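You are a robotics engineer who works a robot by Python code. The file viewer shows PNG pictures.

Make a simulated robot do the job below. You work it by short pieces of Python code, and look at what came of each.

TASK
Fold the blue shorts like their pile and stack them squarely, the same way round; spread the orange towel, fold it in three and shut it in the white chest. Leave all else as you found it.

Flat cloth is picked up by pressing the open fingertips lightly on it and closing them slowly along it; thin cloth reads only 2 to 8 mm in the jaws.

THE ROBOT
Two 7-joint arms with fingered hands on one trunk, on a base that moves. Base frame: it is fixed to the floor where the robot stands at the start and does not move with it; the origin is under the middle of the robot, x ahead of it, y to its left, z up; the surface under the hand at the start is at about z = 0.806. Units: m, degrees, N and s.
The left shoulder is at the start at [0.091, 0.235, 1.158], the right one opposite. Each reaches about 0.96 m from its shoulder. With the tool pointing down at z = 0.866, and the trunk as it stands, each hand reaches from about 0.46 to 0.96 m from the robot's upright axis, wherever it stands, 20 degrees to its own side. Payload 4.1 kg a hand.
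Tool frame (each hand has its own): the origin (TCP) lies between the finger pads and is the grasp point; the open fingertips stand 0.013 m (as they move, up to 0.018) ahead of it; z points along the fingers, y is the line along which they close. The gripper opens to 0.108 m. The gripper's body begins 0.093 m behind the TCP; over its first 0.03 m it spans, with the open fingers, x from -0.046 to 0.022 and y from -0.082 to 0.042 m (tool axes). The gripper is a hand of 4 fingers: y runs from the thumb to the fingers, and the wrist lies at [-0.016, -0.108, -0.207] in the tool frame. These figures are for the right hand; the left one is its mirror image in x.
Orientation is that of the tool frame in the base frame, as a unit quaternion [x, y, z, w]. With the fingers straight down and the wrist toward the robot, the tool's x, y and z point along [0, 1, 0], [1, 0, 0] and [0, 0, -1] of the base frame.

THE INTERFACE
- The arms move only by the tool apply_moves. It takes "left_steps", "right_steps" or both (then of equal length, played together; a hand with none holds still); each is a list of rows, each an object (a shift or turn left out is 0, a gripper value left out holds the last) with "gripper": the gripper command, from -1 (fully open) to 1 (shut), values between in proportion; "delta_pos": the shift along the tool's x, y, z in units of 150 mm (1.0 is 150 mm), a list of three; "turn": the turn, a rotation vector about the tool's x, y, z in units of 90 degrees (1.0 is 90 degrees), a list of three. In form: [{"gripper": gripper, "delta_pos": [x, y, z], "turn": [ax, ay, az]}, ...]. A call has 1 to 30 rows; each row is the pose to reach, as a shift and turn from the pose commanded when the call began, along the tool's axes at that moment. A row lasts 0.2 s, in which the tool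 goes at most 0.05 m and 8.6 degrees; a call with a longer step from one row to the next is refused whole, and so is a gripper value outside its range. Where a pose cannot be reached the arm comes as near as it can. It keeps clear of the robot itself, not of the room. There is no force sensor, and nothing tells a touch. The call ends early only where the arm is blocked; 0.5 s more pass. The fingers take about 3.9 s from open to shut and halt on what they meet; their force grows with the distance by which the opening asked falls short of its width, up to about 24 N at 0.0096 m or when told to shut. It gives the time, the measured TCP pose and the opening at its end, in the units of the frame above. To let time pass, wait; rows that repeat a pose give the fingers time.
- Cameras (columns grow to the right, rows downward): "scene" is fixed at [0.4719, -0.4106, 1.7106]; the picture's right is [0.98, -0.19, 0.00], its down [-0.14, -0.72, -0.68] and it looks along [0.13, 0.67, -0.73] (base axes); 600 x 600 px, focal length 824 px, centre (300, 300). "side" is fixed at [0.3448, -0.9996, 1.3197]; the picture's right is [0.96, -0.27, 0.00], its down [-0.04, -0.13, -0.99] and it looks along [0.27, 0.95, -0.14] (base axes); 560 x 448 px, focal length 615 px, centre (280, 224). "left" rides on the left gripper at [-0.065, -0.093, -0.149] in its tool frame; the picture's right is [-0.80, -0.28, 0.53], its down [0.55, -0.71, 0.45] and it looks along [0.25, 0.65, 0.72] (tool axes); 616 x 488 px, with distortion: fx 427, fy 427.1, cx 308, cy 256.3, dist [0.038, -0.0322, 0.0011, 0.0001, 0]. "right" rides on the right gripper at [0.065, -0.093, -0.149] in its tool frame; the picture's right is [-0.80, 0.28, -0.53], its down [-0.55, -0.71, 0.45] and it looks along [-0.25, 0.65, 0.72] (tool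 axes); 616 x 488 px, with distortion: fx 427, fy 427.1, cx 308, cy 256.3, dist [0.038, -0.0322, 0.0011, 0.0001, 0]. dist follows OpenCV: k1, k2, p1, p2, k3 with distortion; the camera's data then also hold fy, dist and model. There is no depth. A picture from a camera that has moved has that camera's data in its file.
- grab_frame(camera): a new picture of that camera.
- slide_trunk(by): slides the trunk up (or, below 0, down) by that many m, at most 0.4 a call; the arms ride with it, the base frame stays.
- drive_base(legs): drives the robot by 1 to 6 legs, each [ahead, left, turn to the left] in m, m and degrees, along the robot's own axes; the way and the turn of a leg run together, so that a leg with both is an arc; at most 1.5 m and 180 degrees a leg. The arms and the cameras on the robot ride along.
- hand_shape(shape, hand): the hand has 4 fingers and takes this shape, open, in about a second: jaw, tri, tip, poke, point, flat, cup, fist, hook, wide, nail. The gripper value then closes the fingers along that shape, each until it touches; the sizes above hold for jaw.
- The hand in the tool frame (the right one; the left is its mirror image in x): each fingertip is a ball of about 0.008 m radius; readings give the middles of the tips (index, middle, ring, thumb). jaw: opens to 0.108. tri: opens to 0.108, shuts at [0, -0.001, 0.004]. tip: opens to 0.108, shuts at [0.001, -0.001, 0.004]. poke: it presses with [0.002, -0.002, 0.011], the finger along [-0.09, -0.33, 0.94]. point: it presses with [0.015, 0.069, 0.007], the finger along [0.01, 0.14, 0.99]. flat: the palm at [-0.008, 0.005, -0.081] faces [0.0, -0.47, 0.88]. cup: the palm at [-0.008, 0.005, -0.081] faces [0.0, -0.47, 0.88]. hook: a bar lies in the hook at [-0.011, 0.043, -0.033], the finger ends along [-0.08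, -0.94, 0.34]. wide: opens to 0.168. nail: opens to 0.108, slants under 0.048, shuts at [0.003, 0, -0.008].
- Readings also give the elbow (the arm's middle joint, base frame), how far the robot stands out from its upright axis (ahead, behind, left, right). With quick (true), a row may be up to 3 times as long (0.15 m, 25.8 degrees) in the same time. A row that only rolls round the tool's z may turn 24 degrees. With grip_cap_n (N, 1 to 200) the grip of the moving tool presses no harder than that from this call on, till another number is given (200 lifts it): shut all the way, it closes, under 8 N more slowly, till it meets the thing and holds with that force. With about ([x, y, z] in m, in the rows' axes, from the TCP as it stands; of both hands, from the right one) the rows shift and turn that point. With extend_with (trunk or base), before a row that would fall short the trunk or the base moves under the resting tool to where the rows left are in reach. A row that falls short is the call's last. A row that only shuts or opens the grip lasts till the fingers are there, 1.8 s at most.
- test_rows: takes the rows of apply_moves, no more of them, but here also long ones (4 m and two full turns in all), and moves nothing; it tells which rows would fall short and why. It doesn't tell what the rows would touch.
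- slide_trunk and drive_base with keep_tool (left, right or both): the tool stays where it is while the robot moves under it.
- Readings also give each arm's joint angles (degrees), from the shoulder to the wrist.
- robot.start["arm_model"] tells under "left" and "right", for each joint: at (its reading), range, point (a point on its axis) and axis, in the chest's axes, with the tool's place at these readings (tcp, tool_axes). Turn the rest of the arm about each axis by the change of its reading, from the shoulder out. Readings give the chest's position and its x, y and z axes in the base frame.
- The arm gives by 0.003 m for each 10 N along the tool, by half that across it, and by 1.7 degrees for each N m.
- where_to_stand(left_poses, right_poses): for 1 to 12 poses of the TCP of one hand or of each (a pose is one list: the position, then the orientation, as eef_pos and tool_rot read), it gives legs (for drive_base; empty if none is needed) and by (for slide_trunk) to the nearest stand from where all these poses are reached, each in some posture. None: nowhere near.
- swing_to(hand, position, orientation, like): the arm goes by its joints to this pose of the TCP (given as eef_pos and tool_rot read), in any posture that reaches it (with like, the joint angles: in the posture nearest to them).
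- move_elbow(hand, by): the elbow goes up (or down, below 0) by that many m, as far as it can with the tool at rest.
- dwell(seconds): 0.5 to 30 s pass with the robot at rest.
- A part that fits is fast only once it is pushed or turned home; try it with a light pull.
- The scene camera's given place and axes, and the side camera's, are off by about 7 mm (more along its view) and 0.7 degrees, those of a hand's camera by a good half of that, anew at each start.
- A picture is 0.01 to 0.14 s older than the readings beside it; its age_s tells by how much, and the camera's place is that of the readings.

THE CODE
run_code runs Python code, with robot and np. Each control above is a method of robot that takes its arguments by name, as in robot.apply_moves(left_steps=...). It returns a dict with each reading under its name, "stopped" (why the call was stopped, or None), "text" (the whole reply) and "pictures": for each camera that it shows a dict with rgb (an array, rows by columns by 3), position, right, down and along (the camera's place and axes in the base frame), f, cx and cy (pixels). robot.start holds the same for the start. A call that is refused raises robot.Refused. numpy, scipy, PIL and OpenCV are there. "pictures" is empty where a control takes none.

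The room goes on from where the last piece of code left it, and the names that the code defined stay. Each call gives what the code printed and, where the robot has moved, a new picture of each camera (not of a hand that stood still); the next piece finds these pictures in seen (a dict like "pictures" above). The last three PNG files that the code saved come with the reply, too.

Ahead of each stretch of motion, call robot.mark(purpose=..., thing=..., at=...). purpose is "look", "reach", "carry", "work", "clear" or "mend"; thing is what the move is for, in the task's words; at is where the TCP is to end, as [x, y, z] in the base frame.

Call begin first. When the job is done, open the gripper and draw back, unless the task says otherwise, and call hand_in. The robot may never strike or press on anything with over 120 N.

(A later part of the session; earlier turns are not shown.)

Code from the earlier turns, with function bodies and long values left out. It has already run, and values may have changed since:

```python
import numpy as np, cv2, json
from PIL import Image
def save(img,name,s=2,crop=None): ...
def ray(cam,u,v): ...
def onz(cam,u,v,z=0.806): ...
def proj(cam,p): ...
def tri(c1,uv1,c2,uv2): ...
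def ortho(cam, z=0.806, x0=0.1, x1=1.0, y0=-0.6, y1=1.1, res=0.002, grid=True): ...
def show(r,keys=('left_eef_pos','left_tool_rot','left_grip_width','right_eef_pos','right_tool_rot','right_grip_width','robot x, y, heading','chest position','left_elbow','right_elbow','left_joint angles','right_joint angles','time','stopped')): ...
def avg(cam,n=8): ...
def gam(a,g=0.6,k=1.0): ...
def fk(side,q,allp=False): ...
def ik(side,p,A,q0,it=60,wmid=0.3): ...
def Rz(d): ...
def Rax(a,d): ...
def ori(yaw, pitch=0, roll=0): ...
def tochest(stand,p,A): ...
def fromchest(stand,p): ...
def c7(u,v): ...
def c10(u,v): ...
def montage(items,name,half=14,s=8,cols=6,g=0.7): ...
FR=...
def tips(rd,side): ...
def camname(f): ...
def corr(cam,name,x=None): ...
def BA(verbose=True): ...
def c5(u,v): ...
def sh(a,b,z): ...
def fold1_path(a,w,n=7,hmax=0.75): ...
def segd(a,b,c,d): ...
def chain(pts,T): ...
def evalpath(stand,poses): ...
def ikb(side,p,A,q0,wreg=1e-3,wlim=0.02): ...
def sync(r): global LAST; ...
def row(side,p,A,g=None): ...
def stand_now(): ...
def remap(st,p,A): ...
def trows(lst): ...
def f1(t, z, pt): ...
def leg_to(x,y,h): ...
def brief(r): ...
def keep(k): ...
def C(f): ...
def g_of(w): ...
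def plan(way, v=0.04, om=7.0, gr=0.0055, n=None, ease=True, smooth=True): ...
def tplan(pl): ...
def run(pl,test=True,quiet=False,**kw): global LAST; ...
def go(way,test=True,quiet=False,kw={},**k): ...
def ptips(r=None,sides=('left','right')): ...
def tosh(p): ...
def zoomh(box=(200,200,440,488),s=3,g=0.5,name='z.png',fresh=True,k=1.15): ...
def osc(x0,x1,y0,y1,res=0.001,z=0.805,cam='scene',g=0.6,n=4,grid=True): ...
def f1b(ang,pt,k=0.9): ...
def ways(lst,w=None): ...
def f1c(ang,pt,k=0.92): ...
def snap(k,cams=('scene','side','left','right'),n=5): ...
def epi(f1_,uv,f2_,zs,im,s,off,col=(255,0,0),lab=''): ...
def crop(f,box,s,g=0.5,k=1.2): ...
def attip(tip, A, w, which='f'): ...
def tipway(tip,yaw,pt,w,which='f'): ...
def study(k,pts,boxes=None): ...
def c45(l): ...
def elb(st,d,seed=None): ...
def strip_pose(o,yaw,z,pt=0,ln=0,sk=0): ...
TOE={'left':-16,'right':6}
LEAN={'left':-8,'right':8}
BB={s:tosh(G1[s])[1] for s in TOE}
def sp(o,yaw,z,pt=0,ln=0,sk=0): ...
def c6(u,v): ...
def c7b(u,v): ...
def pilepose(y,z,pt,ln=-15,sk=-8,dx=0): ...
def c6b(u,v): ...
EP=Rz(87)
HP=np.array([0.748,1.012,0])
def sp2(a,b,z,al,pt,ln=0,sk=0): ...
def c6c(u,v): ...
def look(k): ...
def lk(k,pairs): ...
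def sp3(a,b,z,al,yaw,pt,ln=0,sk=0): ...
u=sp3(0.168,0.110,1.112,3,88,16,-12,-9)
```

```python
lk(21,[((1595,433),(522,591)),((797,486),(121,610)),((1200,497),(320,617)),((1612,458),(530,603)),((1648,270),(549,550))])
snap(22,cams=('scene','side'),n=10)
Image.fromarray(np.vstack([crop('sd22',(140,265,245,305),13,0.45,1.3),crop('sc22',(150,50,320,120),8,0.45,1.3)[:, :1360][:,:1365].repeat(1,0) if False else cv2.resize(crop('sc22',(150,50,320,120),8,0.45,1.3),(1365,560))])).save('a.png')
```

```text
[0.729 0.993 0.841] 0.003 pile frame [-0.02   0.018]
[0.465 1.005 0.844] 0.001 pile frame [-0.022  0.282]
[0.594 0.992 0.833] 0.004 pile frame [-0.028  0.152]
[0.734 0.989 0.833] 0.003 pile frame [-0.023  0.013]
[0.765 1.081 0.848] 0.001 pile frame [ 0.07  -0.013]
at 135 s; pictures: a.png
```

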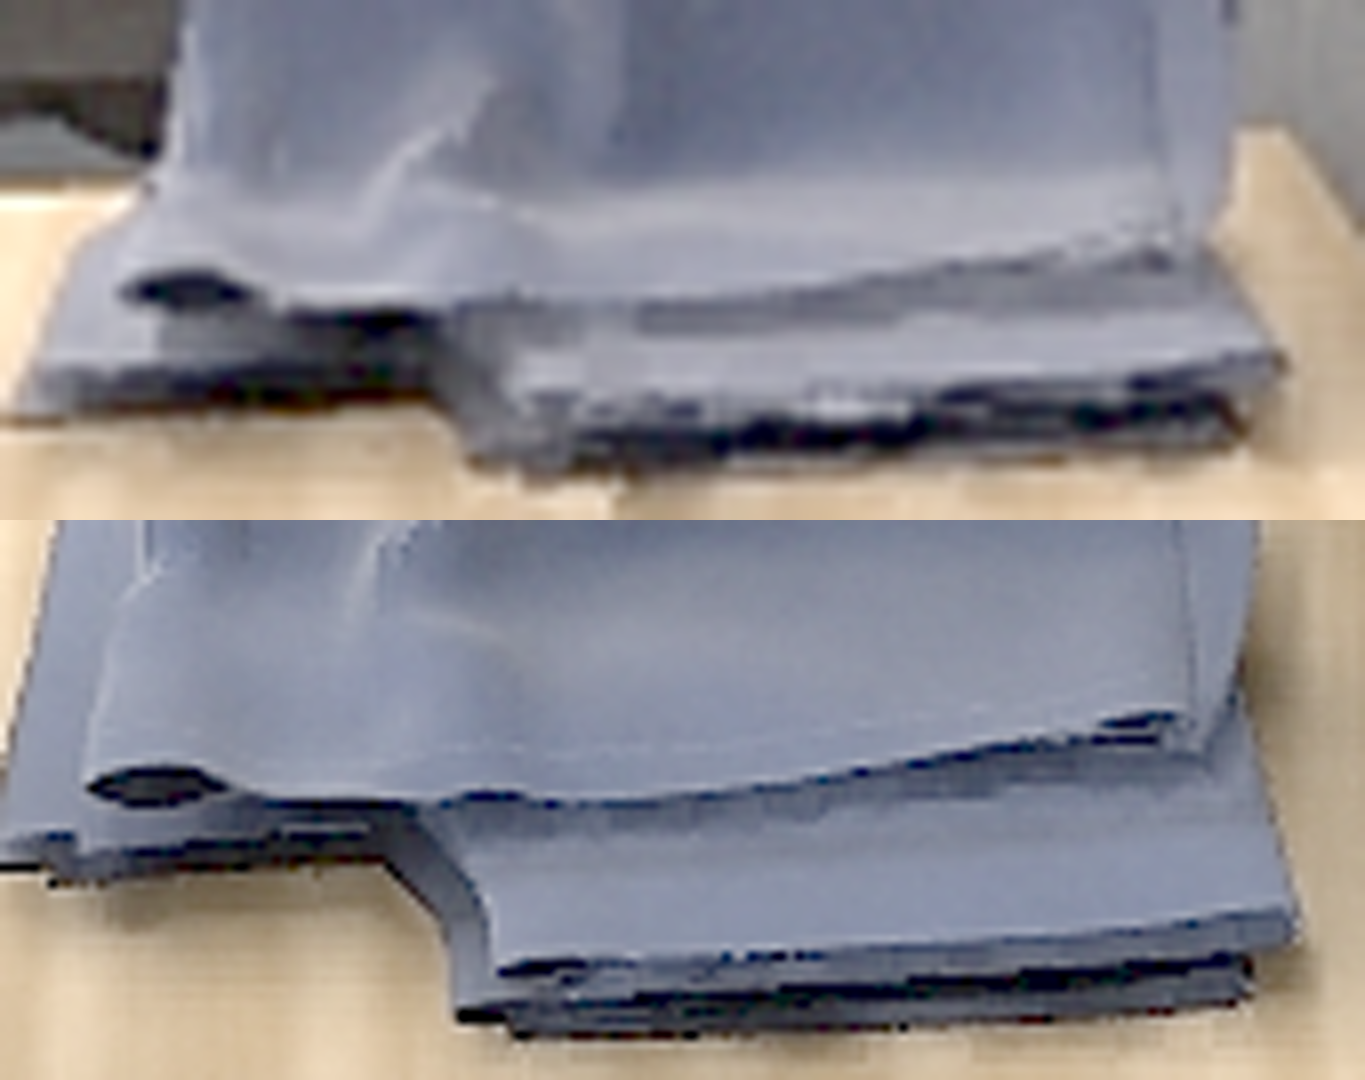

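```python
def cmpc(f0,f1,box,s,g=0.4):
    def enh(f):
        a=FR[f]['rgb'][box[1]:box[3],box[0]:box[2]].astype(float)
        a=np.clip((a-10)/(110-10),0,1)**0.75*255
        return cv2.resize(a.astype(np.uint8),None,fx=s,fy=s,interpolation=cv2.INTER_LANCZOS4)
    return np.hstack([enh(f0),enh(f1)])
Image.fromarray(cmpc('sd1','sd22',(135,262,190,305),13)).save('s.png')
Image.fromarray(cmpc('sc1','sc22',(142,30,222,105),9)).save('a.png')
Image.fromarray(np.hstack([cmpc('sd18','sd20',(135,255,190,305),7),cmpc('sc18','sc20',(142,30,222,100),5)])).save('b.png')
```

```text
at 135 s; pictures: s.png, a.png, b.png
```

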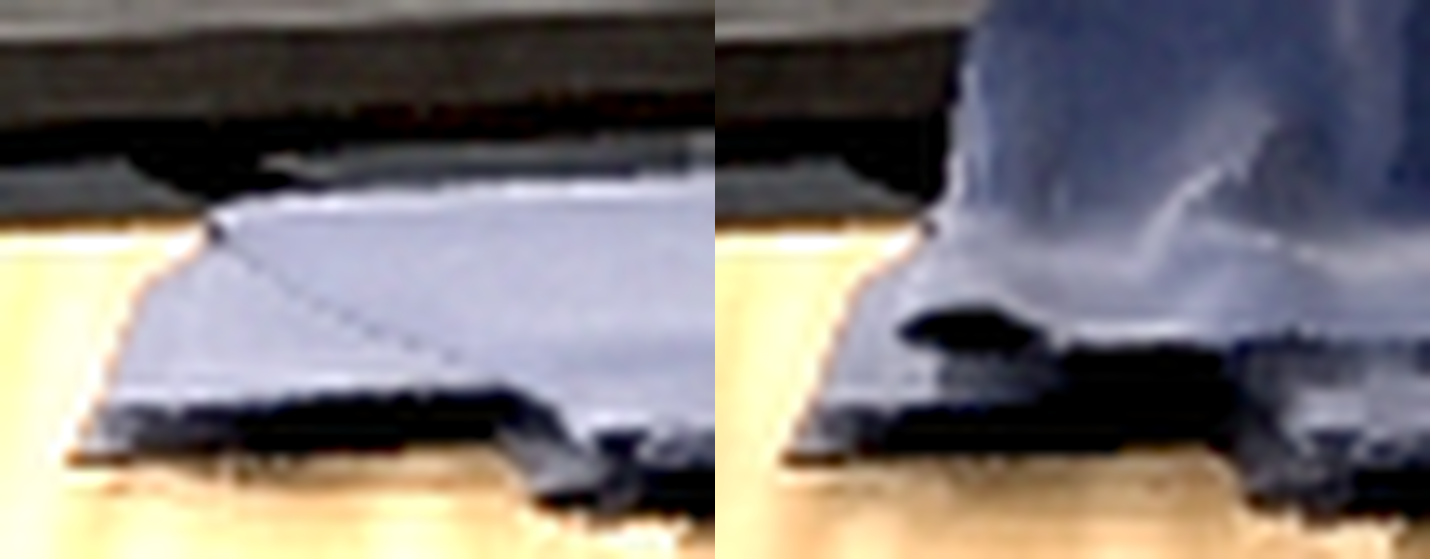

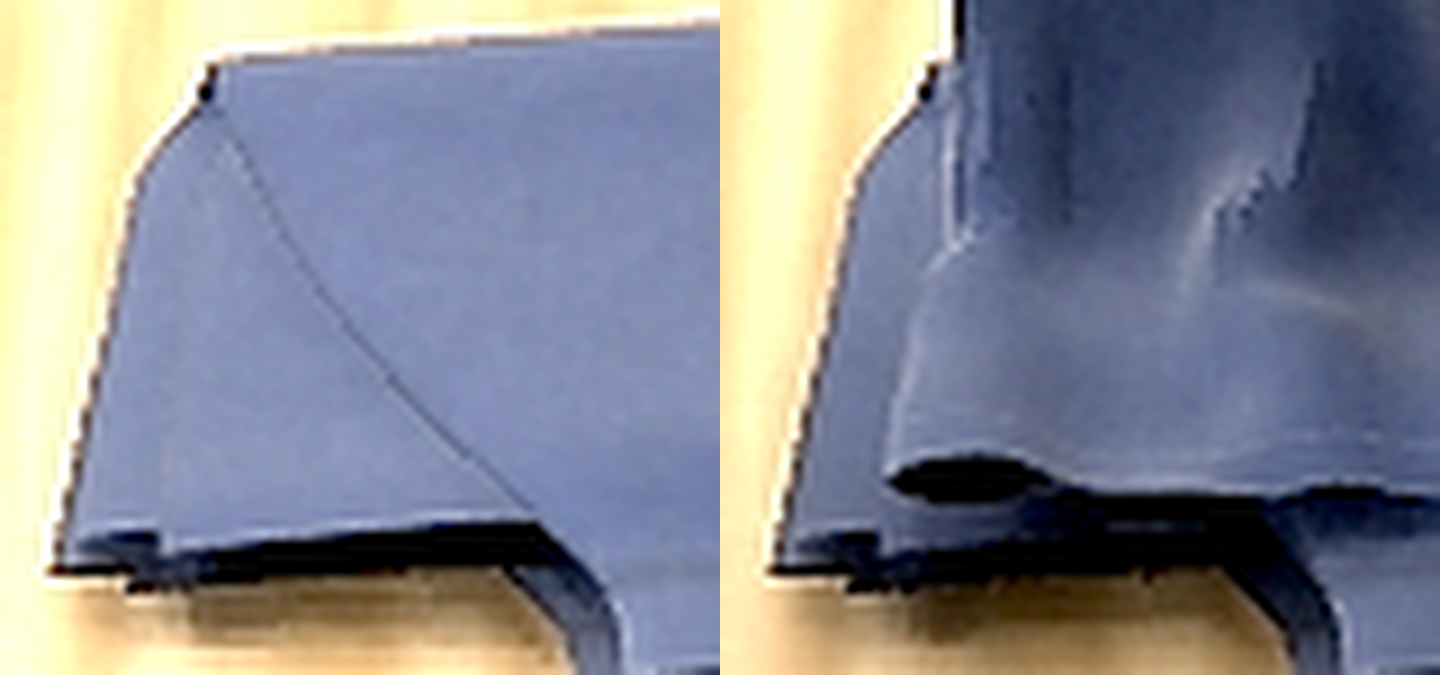

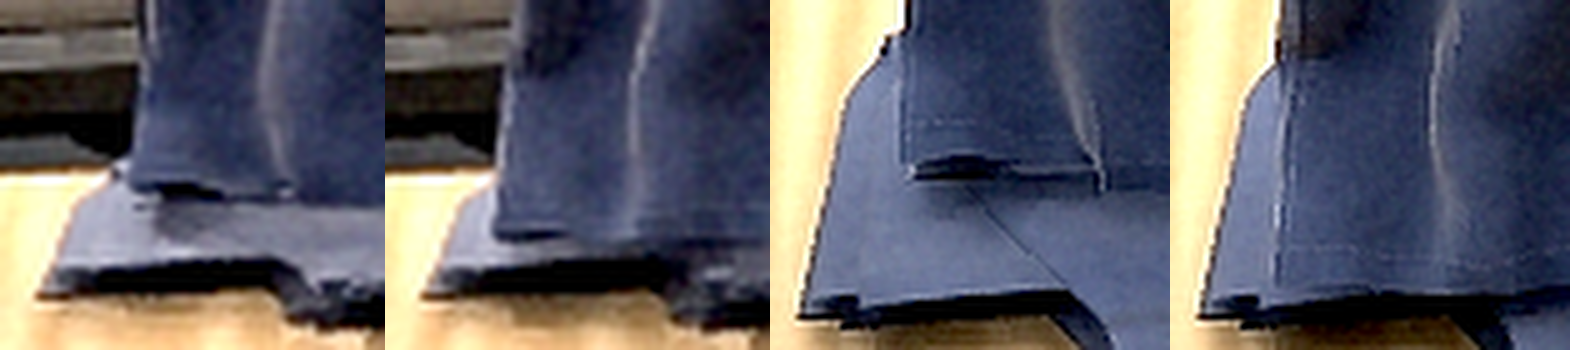

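```python
u=sp3(-0.03,0.19,1.285,14,90,7,4,-6)
robot.mark(purpose="mend",thing="blue shorts",at=list(map(float,u['right'][0])))
R=go(ways([sp3(0.095,0.118,1.19,6,89,12,-5,-7),sp3(0.04,0.14,1.275,10,90,8,1,-6),sp3(0.0,0.175,1.295,13,90,7,3,-6),u]),v=0.024)
look(23)
```

```text
rows 15
left [0.4892, 0.9918, 1.2683] w 0.0061 cmd-meas [-0.0013  0.0002 -0.0005] q [136.2, 26.0, -87.7, 95.2, 92.7, -99.8, 138.3] elb [0.152, 1.157, 1.452]
right [0.6261, 0.992, 1.3005] w 0.0032 cmd-meas [-0.0006 -0.      0.0017] q [93.4, 50.7, -32.0, 73.4, 100.3, -94.3, -14.5] elb [0.467, 0.665, 1.268]
base [-0.0864, 0.848, 26.0] chest z 1.1427 t 138.9 stopped None
["left joints allow a turn about the tool's z of: [220.0, -50.0]", "right joints allow a turn about the tool's z of: [30.0, -40.0]"]
at 139 s; pictures: scene, right, left, side, a.png
```

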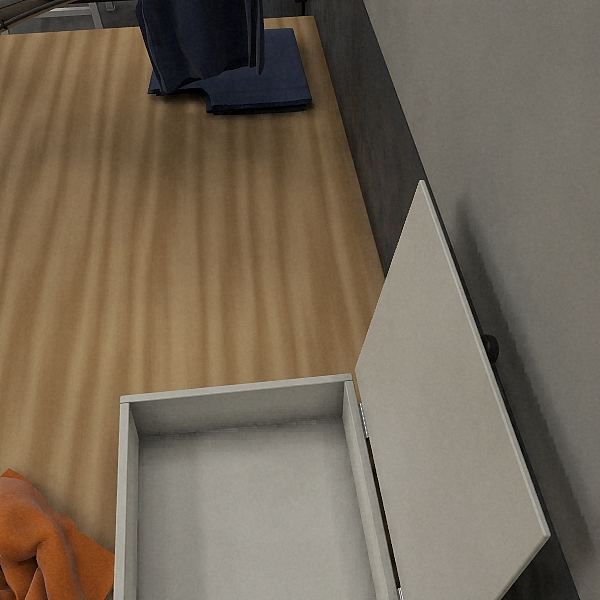

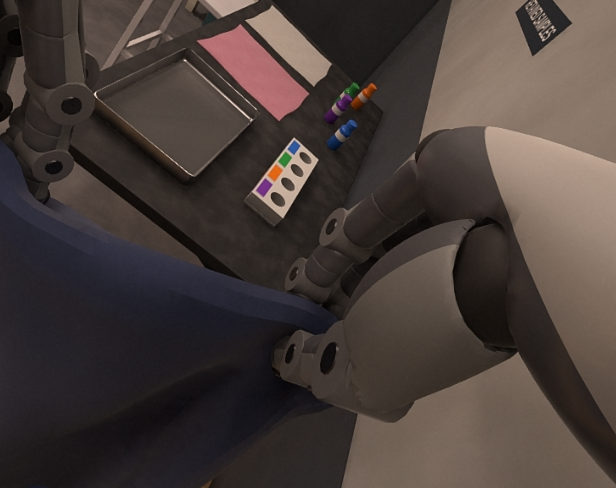

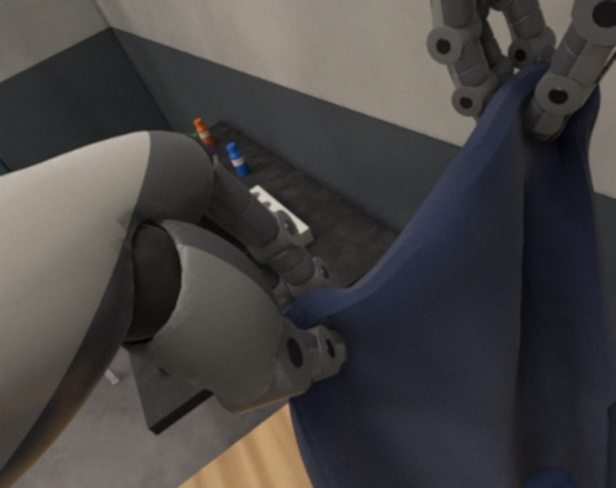

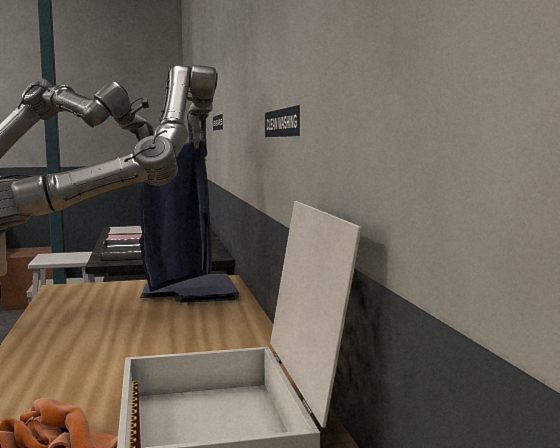

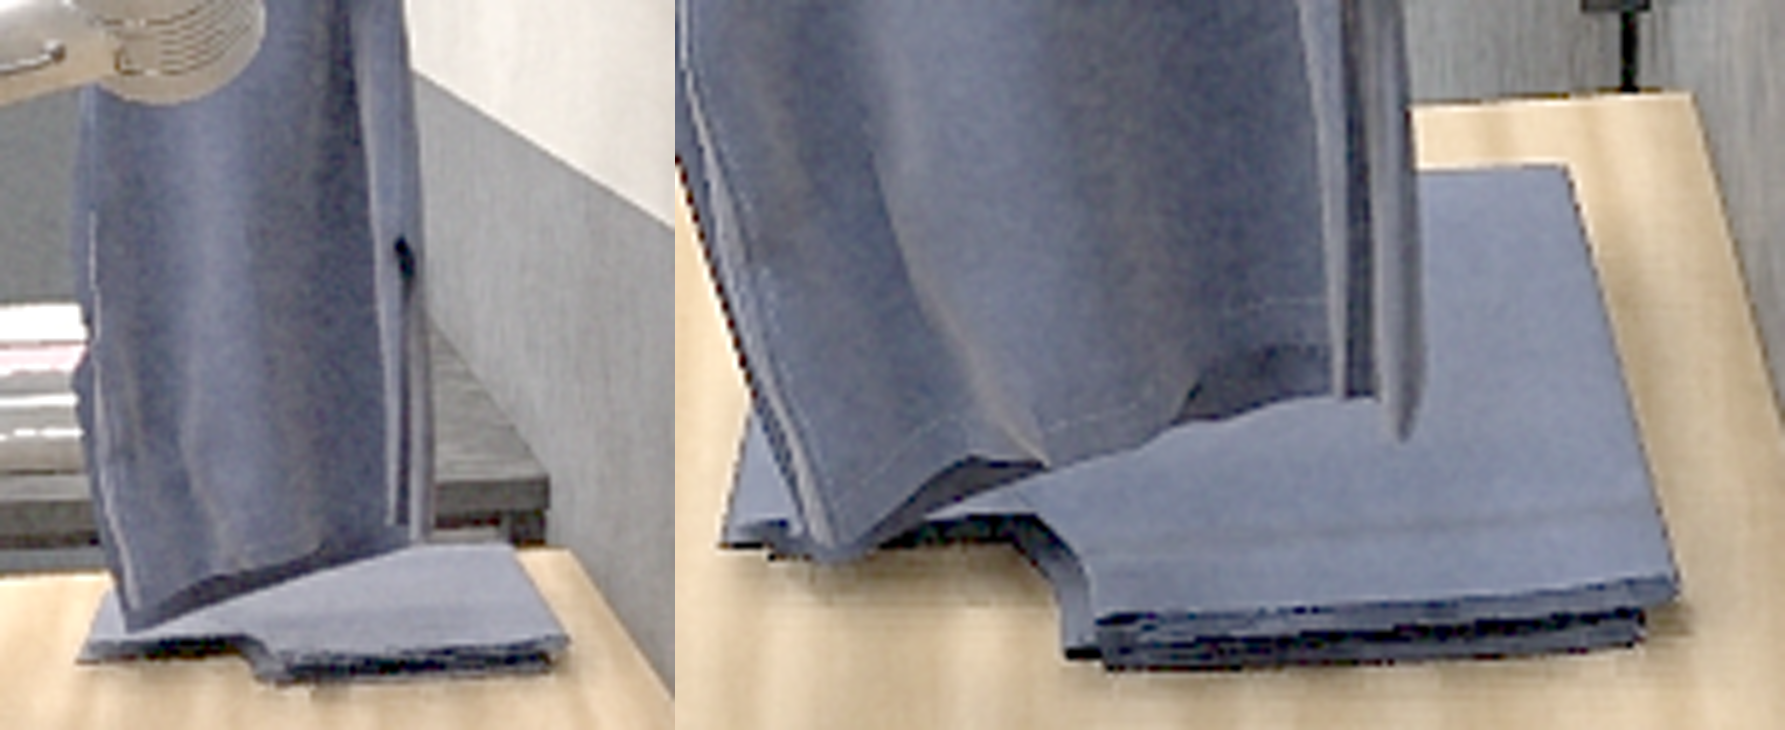

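```python
lk(23,[((822,562),(126,632)),((835,540),(133,608))])
u=sp3(0.045,0.122,1.222,8,90,8,0,-6)
robot.mark(purpose="carry",thing="blue shorts",at=list(map(float,u['right'][0])))
R=go(ways([sp3(-0.018,0.192,1.25,14,90,7,4,-6),sp3(0.022,0.185,1.24,13,90,7,4,-6),u]),v=0.015)
look(24)
```

```text
[0.468 0.97  0.838] 0.004 pile frame [-0.057  0.278]
[0.472 0.951 0.857] 0.005 pile frame [-0.075  0.272]
rows 12
left [0.5597, 1.0632, 1.2123] w 0.0061 cmd-meas [-0.0014  0.0001 -0.0002] q [127.6, 25.3, -93.6, 88.3, 84.2, -93.9, 130.7] elb [0.187, 1.184, 1.405]
right [0.6994, 1.0632, 1.2308] w 0.0032 cmd-meas [-0.0006  0.0001  0.0011] q [96.3, 37.2, -35.2, 46.4, 94.0, -89.6, -31.4] elb [0.46, 0.758, 1.262]
base [-0.0865, 0.848, 26.0] chest z 1.1427 t 142.0 stopped None
["left joints allow a turn about the tool's z of: [190.0, -50.0]", "right joints allow a turn about the tool's z of: [20.0, 0.0]"]
at 142 s; pictures: scene, right, left, side, a.png
```

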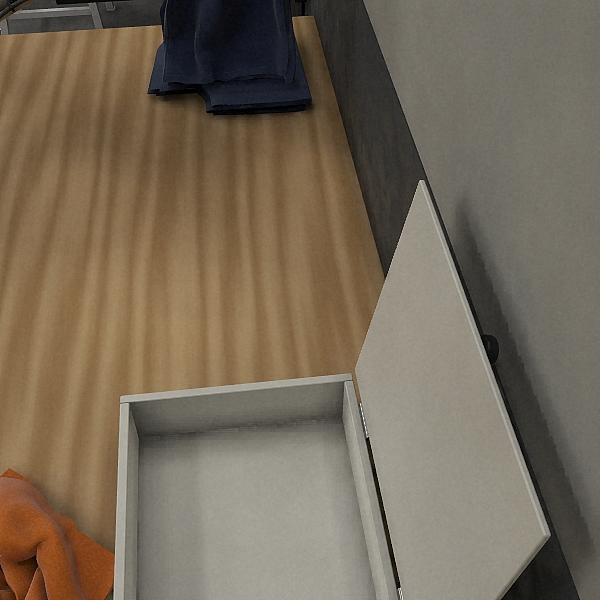

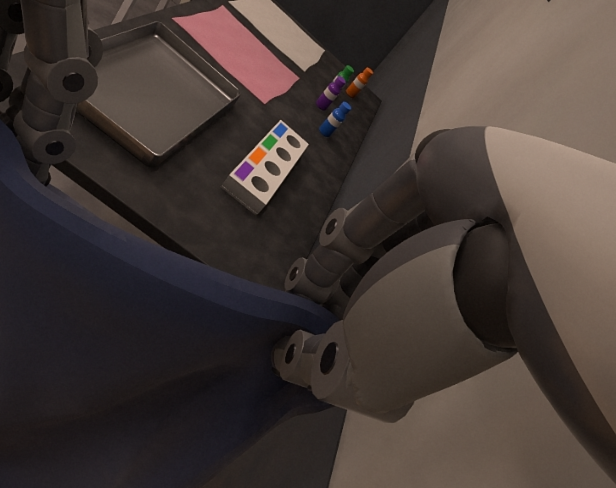

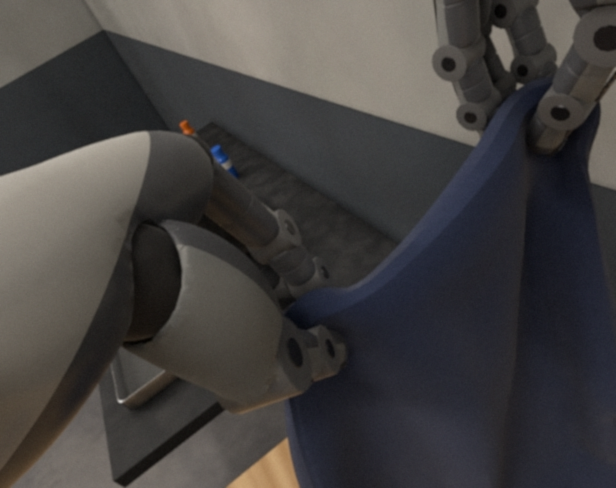

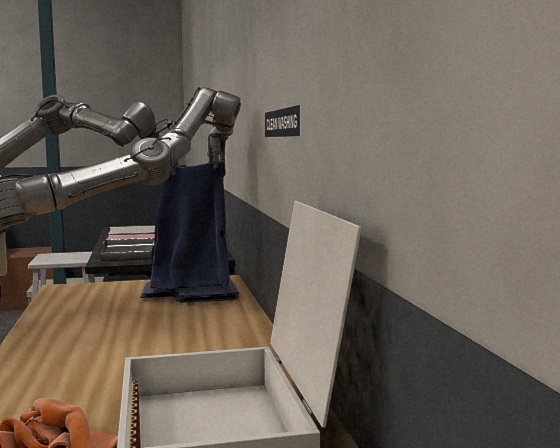

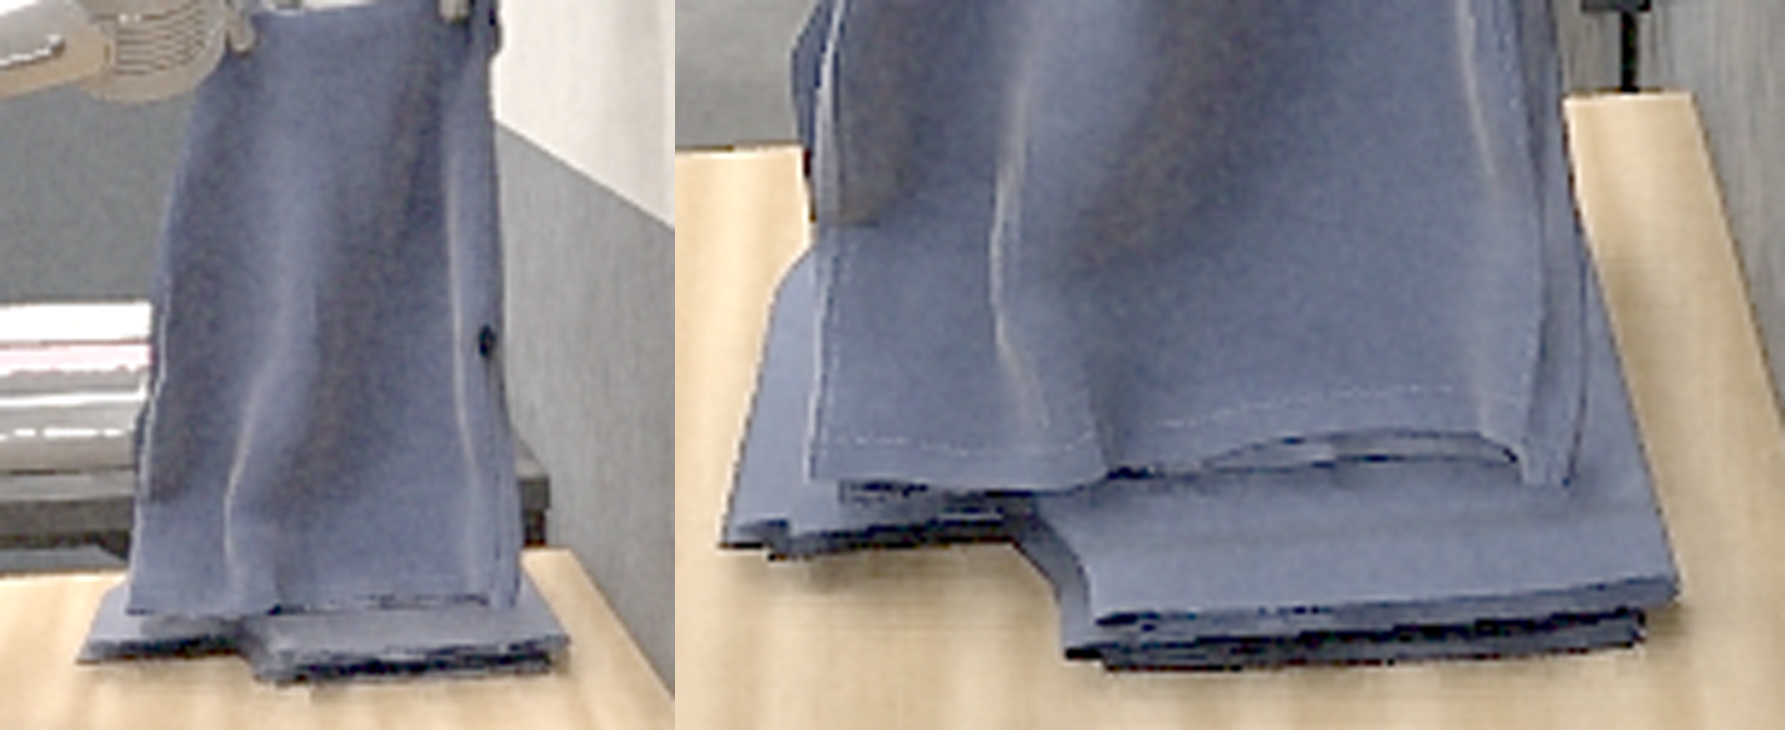

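```python
u=sp3(0.172,0.112,1.108,3,88,16,-12,-9)
robot.mark(purpose="carry",thing="blue shorts",at=list(map(float,u['right'][0])))
R=go(ways([sp3(0.105,0.116,1.170,6,89,12,-6,-7),u]),v=0.016)
look(25)
```

```text
rows 13
left [0.5753, 1.1924, 1.1043] w 0.0058 cmd-meas [-0.0009 -0.0003 -0.    ] q [116.7, 35.9, -106.8, 103.1, 59.3, -83.2, 141.1] elb [0.177, 1.281, 1.353]
right [0.7153, 1.1881, 1.1113] w 0.0032 cmd-meas [ 0.0006 -0.0009  0.0004] q [86.8, 27.8, -39.8, 51.1, 84.5, -66.1, -30.1] elb [0.46, 0.803, 1.18]
base [-0.0864, 0.848, 26.0] chest z 1.1429 t 145.4 stopped None
["left joints allow a turn about the tool's z of: [250.0, -60.0]", "right joints allow a turn about the tool's z of: [30.0, -10.0]"]
at 146 s; pictures: scene, right, left, side, a.png
```

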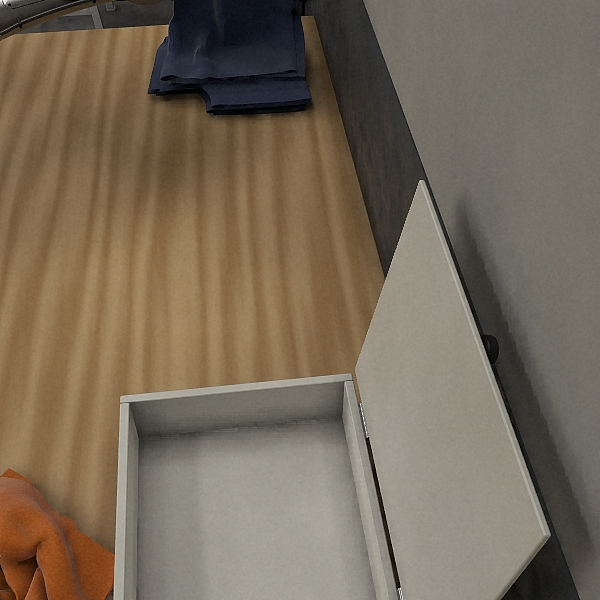

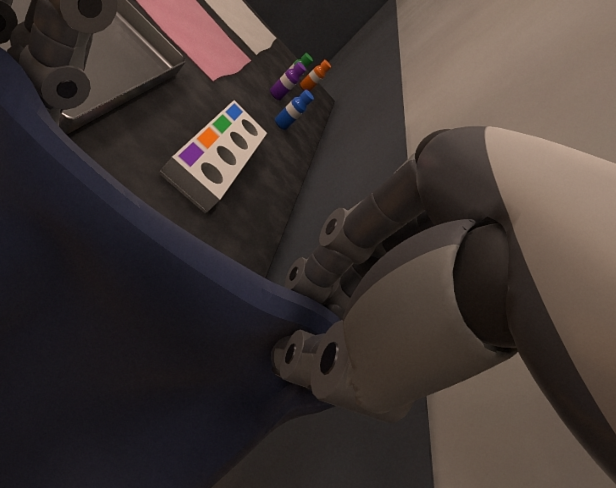

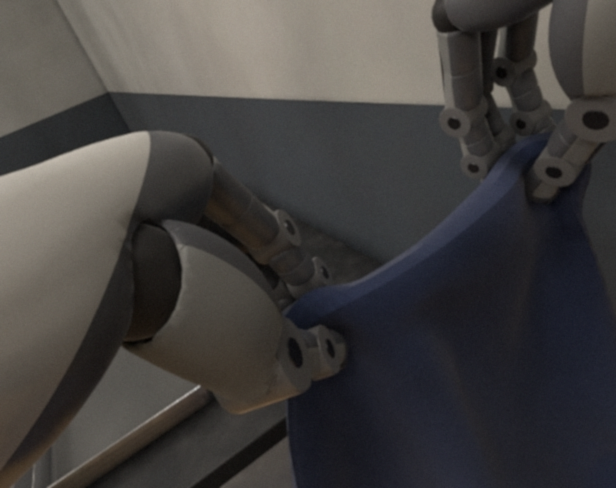

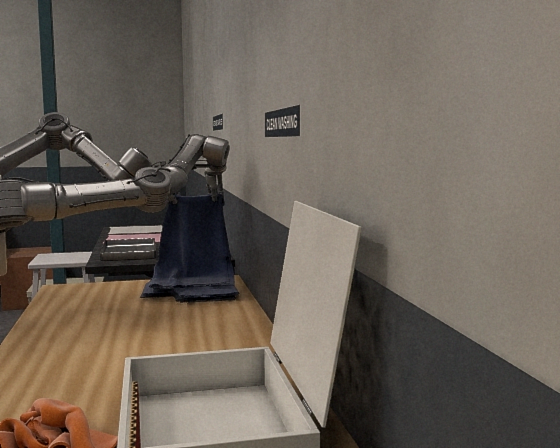

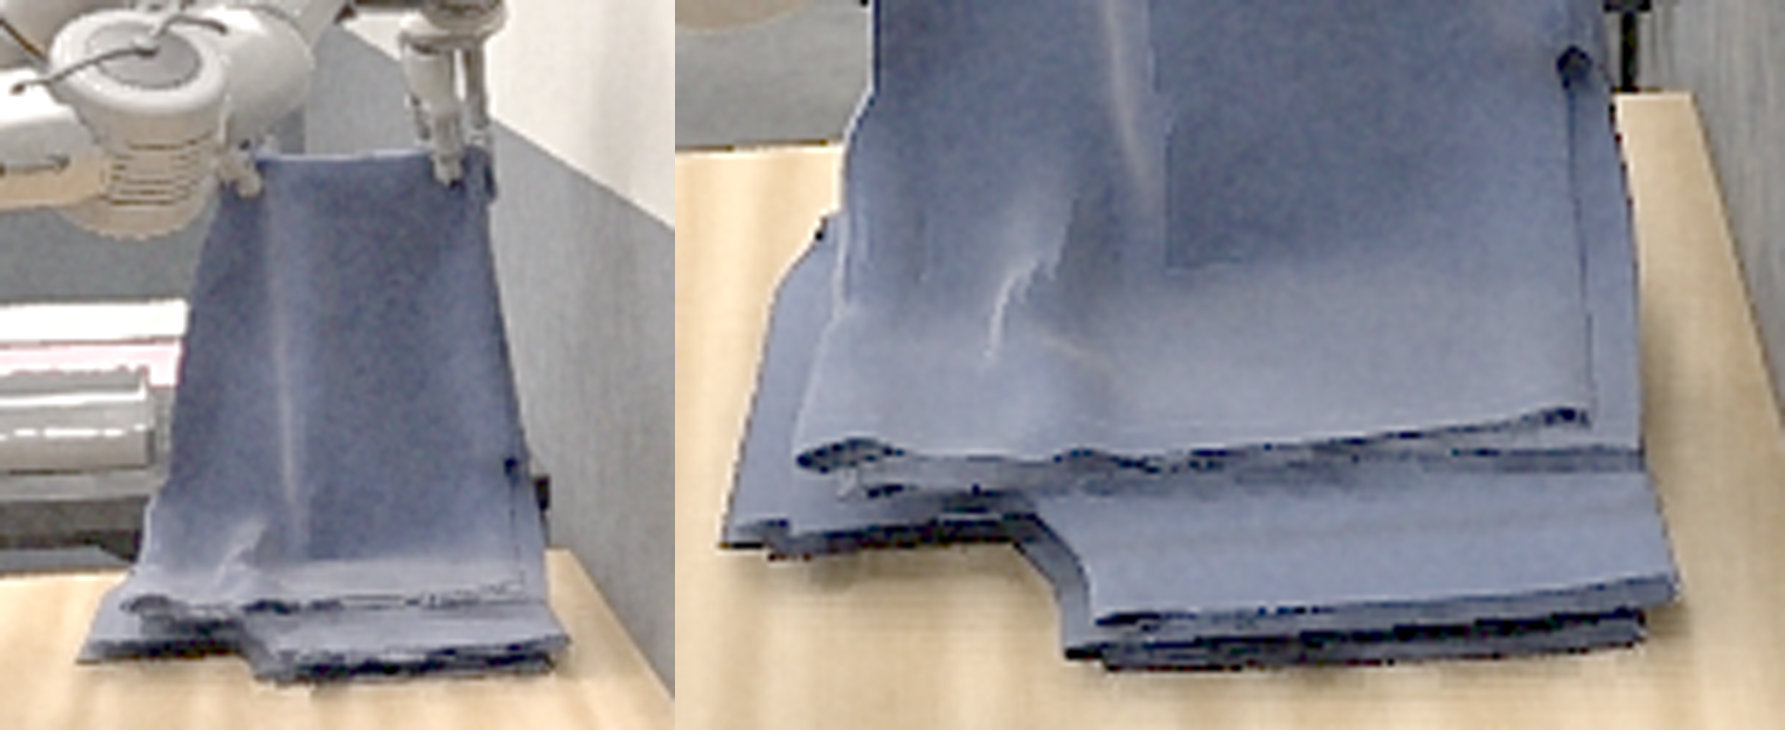

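```python
lk(25,[((1588,413),(520,585)),((797,460),(121,604)),((1643,452),(548,603)),((838,495),(140,620))])
u=sp3(-0.002,0.104,0.880,0,87,40,-6,-5)
robot.mark(purpose="work",thing="blue shorts",at=list(map(float,u['right'][0])))
R=go(ways([sp3(0.160,0.110,1.05,2,87.5,20,-12,-9),sp3(0.115,0.108,1.005,1,87,26,-10,-8),sp3(0.06,0.106,0.96,0,87,32,-8,-7),sp3(0.016,0.104,0.913,0,87,37,-7,-6),u]),v=0.018)
look(26)
```

```text
[0.729 1.003 0.843] 0.002 pile frame [-0.01   0.019]
[0.466 1.02  0.845] 0.001 pile frame [-0.007  0.282]
[0.746 0.994 0.831] 0.002 pile frame [-0.018  0.001]
[0.478 1.012 0.835] 0.0 pile frame [-0.014  0.27 ]
rows 18
left [0.5739, 1.0182, 0.8805] w 0.0057 cmd-meas [-0.0007  0.001  -0.0005] q [95.4, -8.1, -111.7, 70.1, 50.1, -111.3, 142.1] elb [0.276, 1.075, 1.128]
right [0.7144, 1.0119, 0.8782] w 0.0037 cmd-meas [ 0.0005 -0.0002  0.0018] q [46.0, 37.7, -17.4, 67.7, 108.1, -59.4, -65.4] elb [0.428, 0.627, 0.966]
base [-0.0864, 0.848, 26.0] chest z 1.1422 t 149.7 stopped None
["left joints allow a turn about the tool's z of: [130.0, -30.0]", "right joints allow a turn about the tool's z of: [30.0, -40.0]"]
at 150 s; pictures: scene, right, left, side, a.png
```

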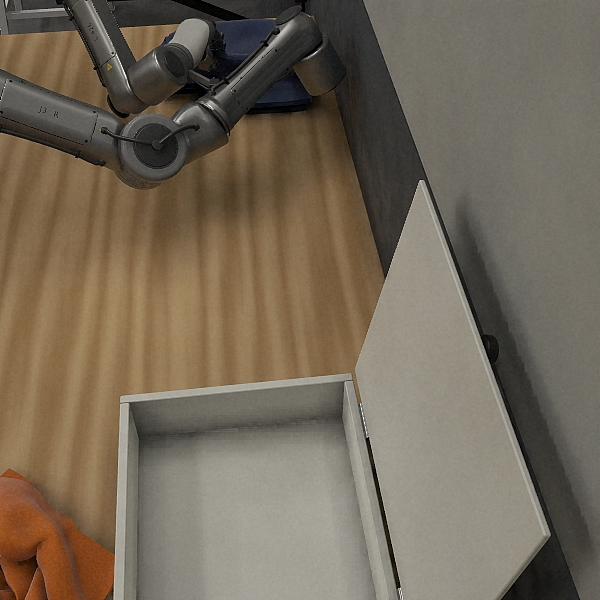

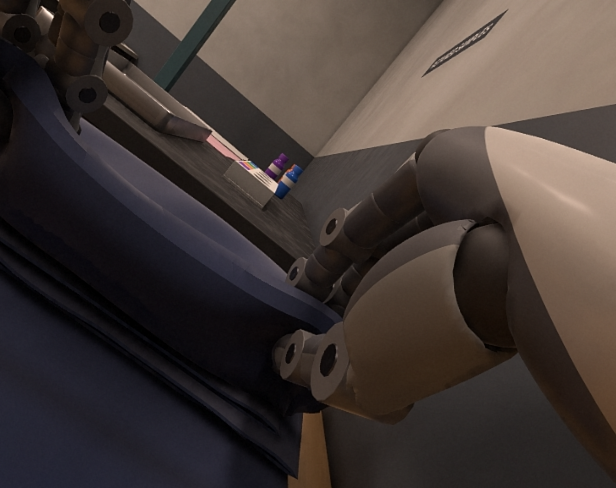

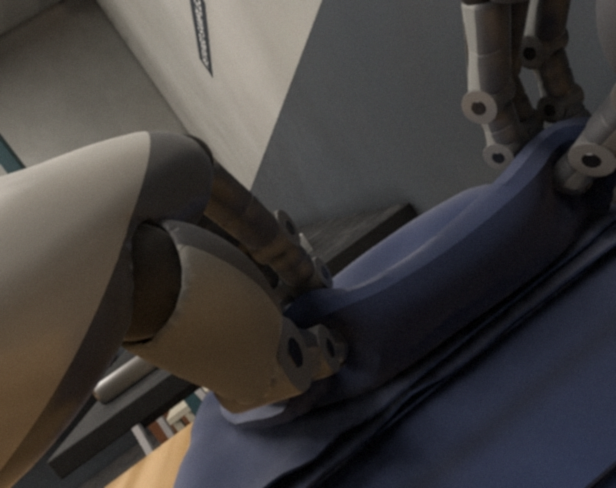

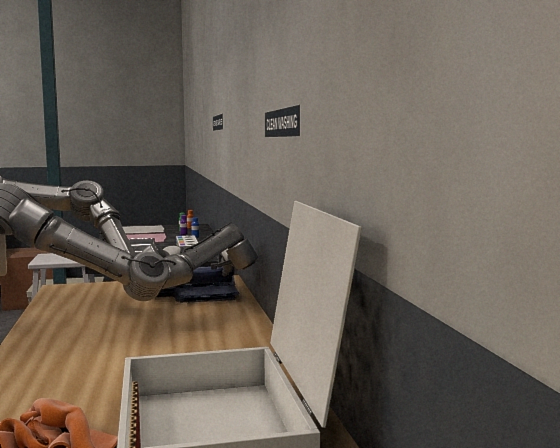

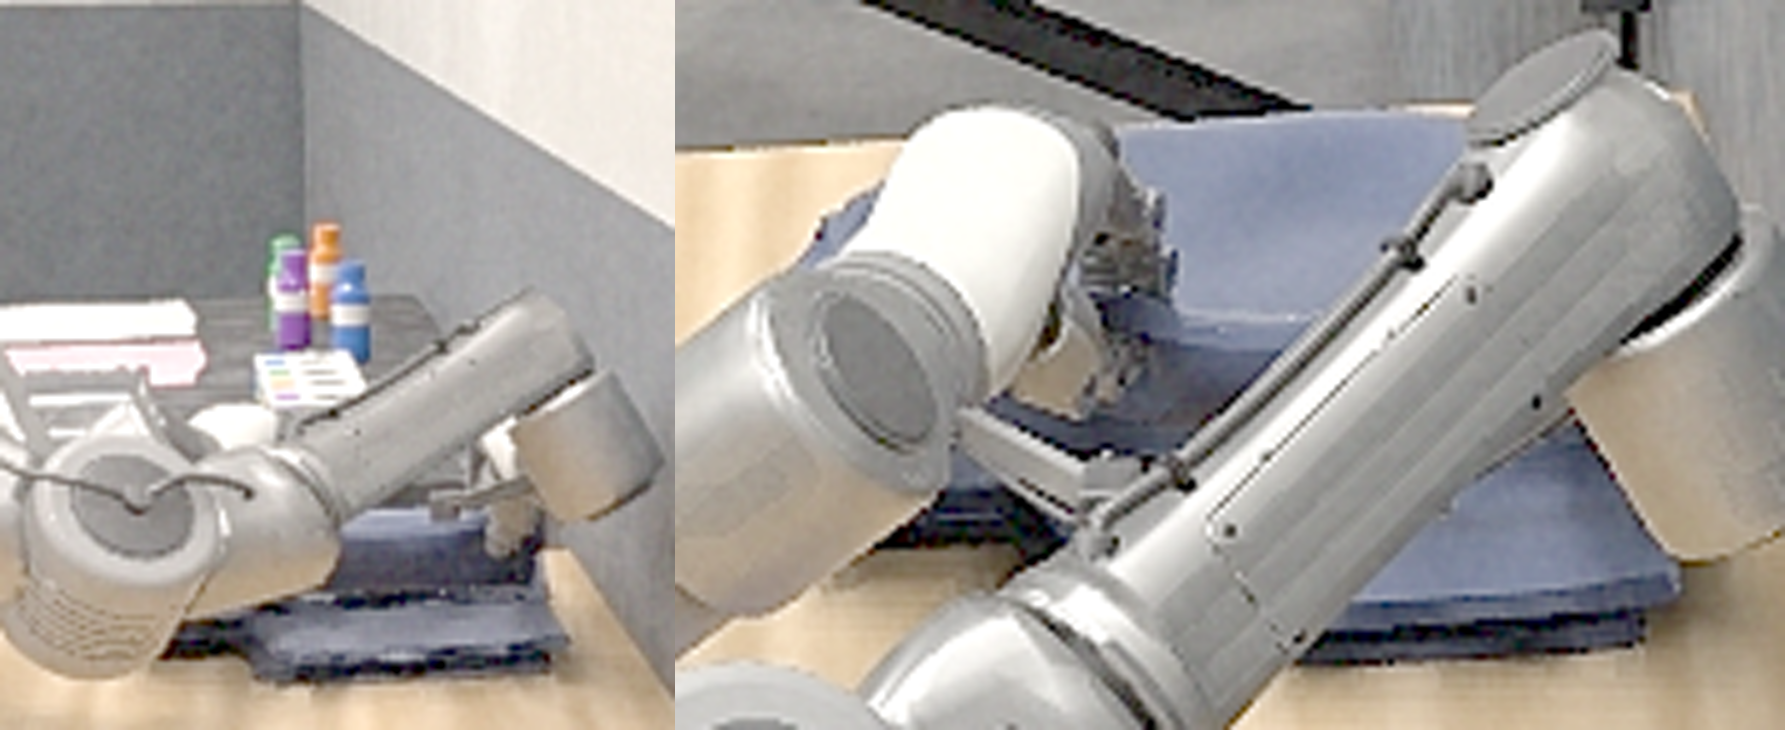

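```python
u=sp3(0.005,0.104,0.915,0,87,5,-8,-6)
robot.mark(purpose="clear",thing="blue shorts",at=list(map(float,u['right'][0])))
a1=sp3(-0.004,0.104,0.884,0,87,28,-7,-5)
R=go({s:[(a1[s][0],a1[s][1],0.045),(u[s][0],u[s][1],0.09)] for s in a1},gr=0.0048)
look(27)
```

```text
rows 20
left [0.5732, 1.0258, 0.9148] w 0.0898 cmd-meas [0.0004 0.0003 0.0002] q [91.4, 13.0, -89.0, 90.9, 50.2, -98.5, 142.1] elb [0.261, 1.211, 1.152]
right [0.715, 1.0185, 0.9142] w 0.0909 cmd-meas [0.0002 0.0002 0.0008] q [63.6, 41.6, -39.4, 70.7, 87.3, -69.2, -30.9] elb [0.469, 0.664, 1.061]
base [-0.0864, 0.848, 26.0] chest z 1.1393 t 154.6 stopped None
["left joints allow a turn about the tool's z of: [210.0, -50.0]", "right joints allow a turn about the tool's z of: [20.0, -30.0]"]
at 155 s; pictures: scene, right, left, side, a.png
```

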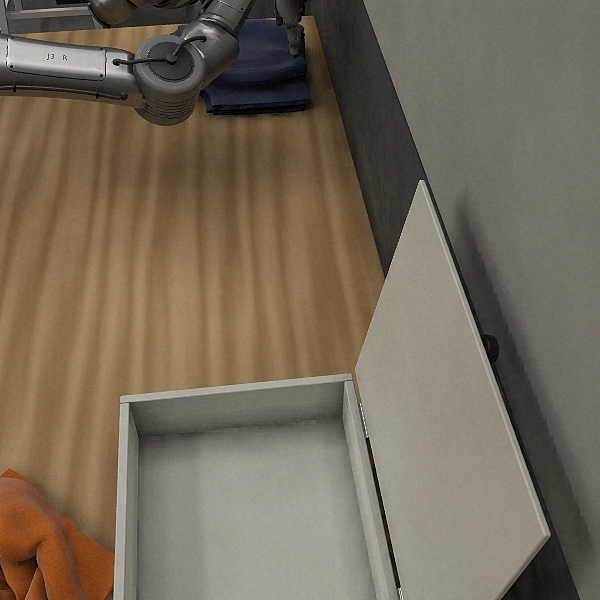

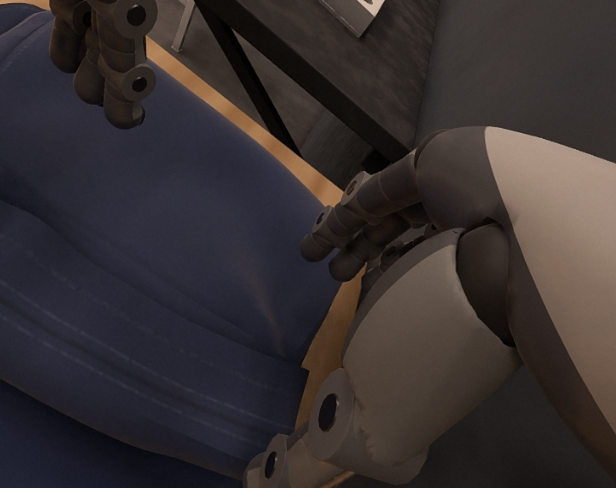

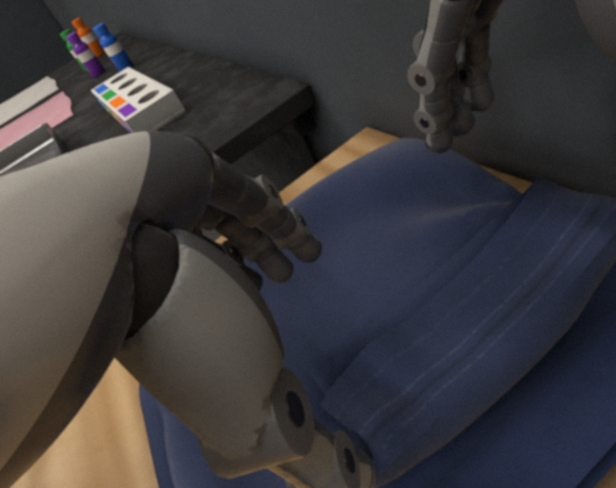

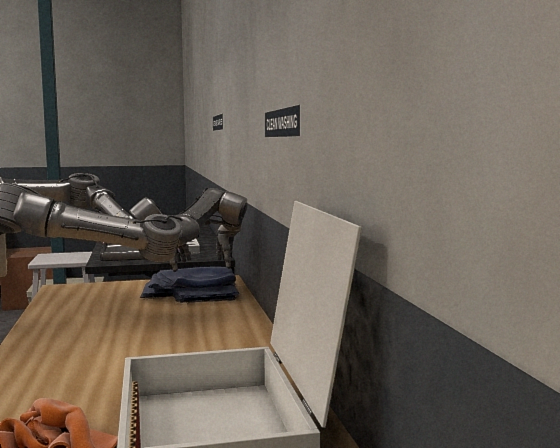

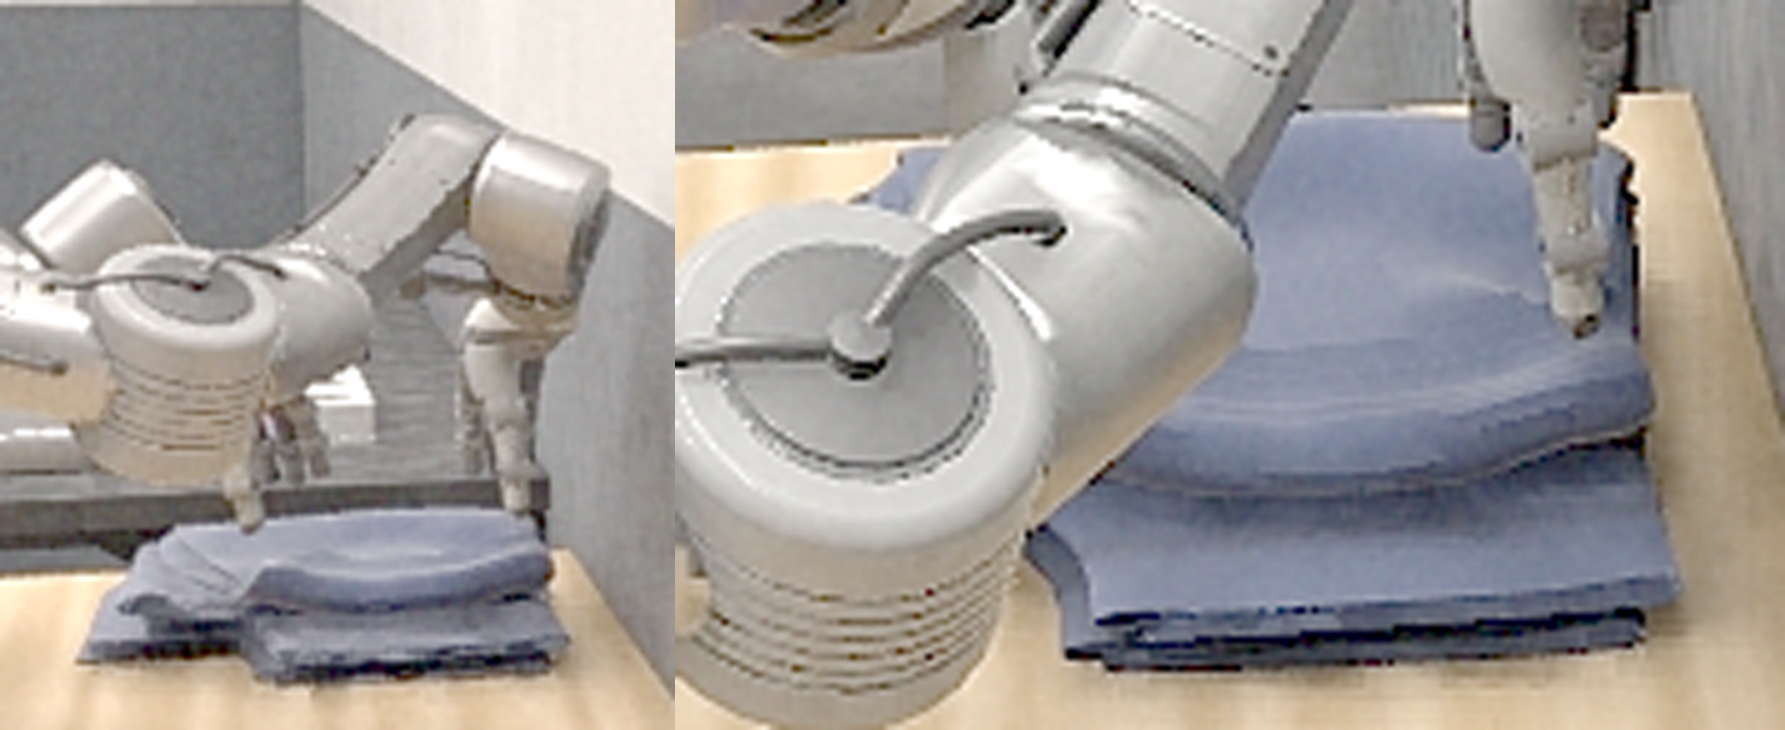

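```python
snap(27,cams=('left','right'),n=6)
Image.fromarray(np.hstack([crop('l27',(280,130,616,488),2.3,0.42,1.4),crop('r27',(0,130,336,488),2.3,0.42,1.4)])).save('a.png')
Image.fromarray(np.hstack([gam(ortho(C('l27'),0.86,0.44,0.80,0.92,1.28,0.0005),0.42,1.4),gam(ortho(C('r27'),0.86,0.44,0.80,0.92,1.28,0.0005),0.42,1.4)])).save('b.png')
print(tri(C('r27'),(307,369),C('l27'),(538,182)))
```

```text
(array([0.7466, 1.0382, 0.8639]), np.float64(0.002153825131284395))
at 155 s; pictures: a.png, b.png
```

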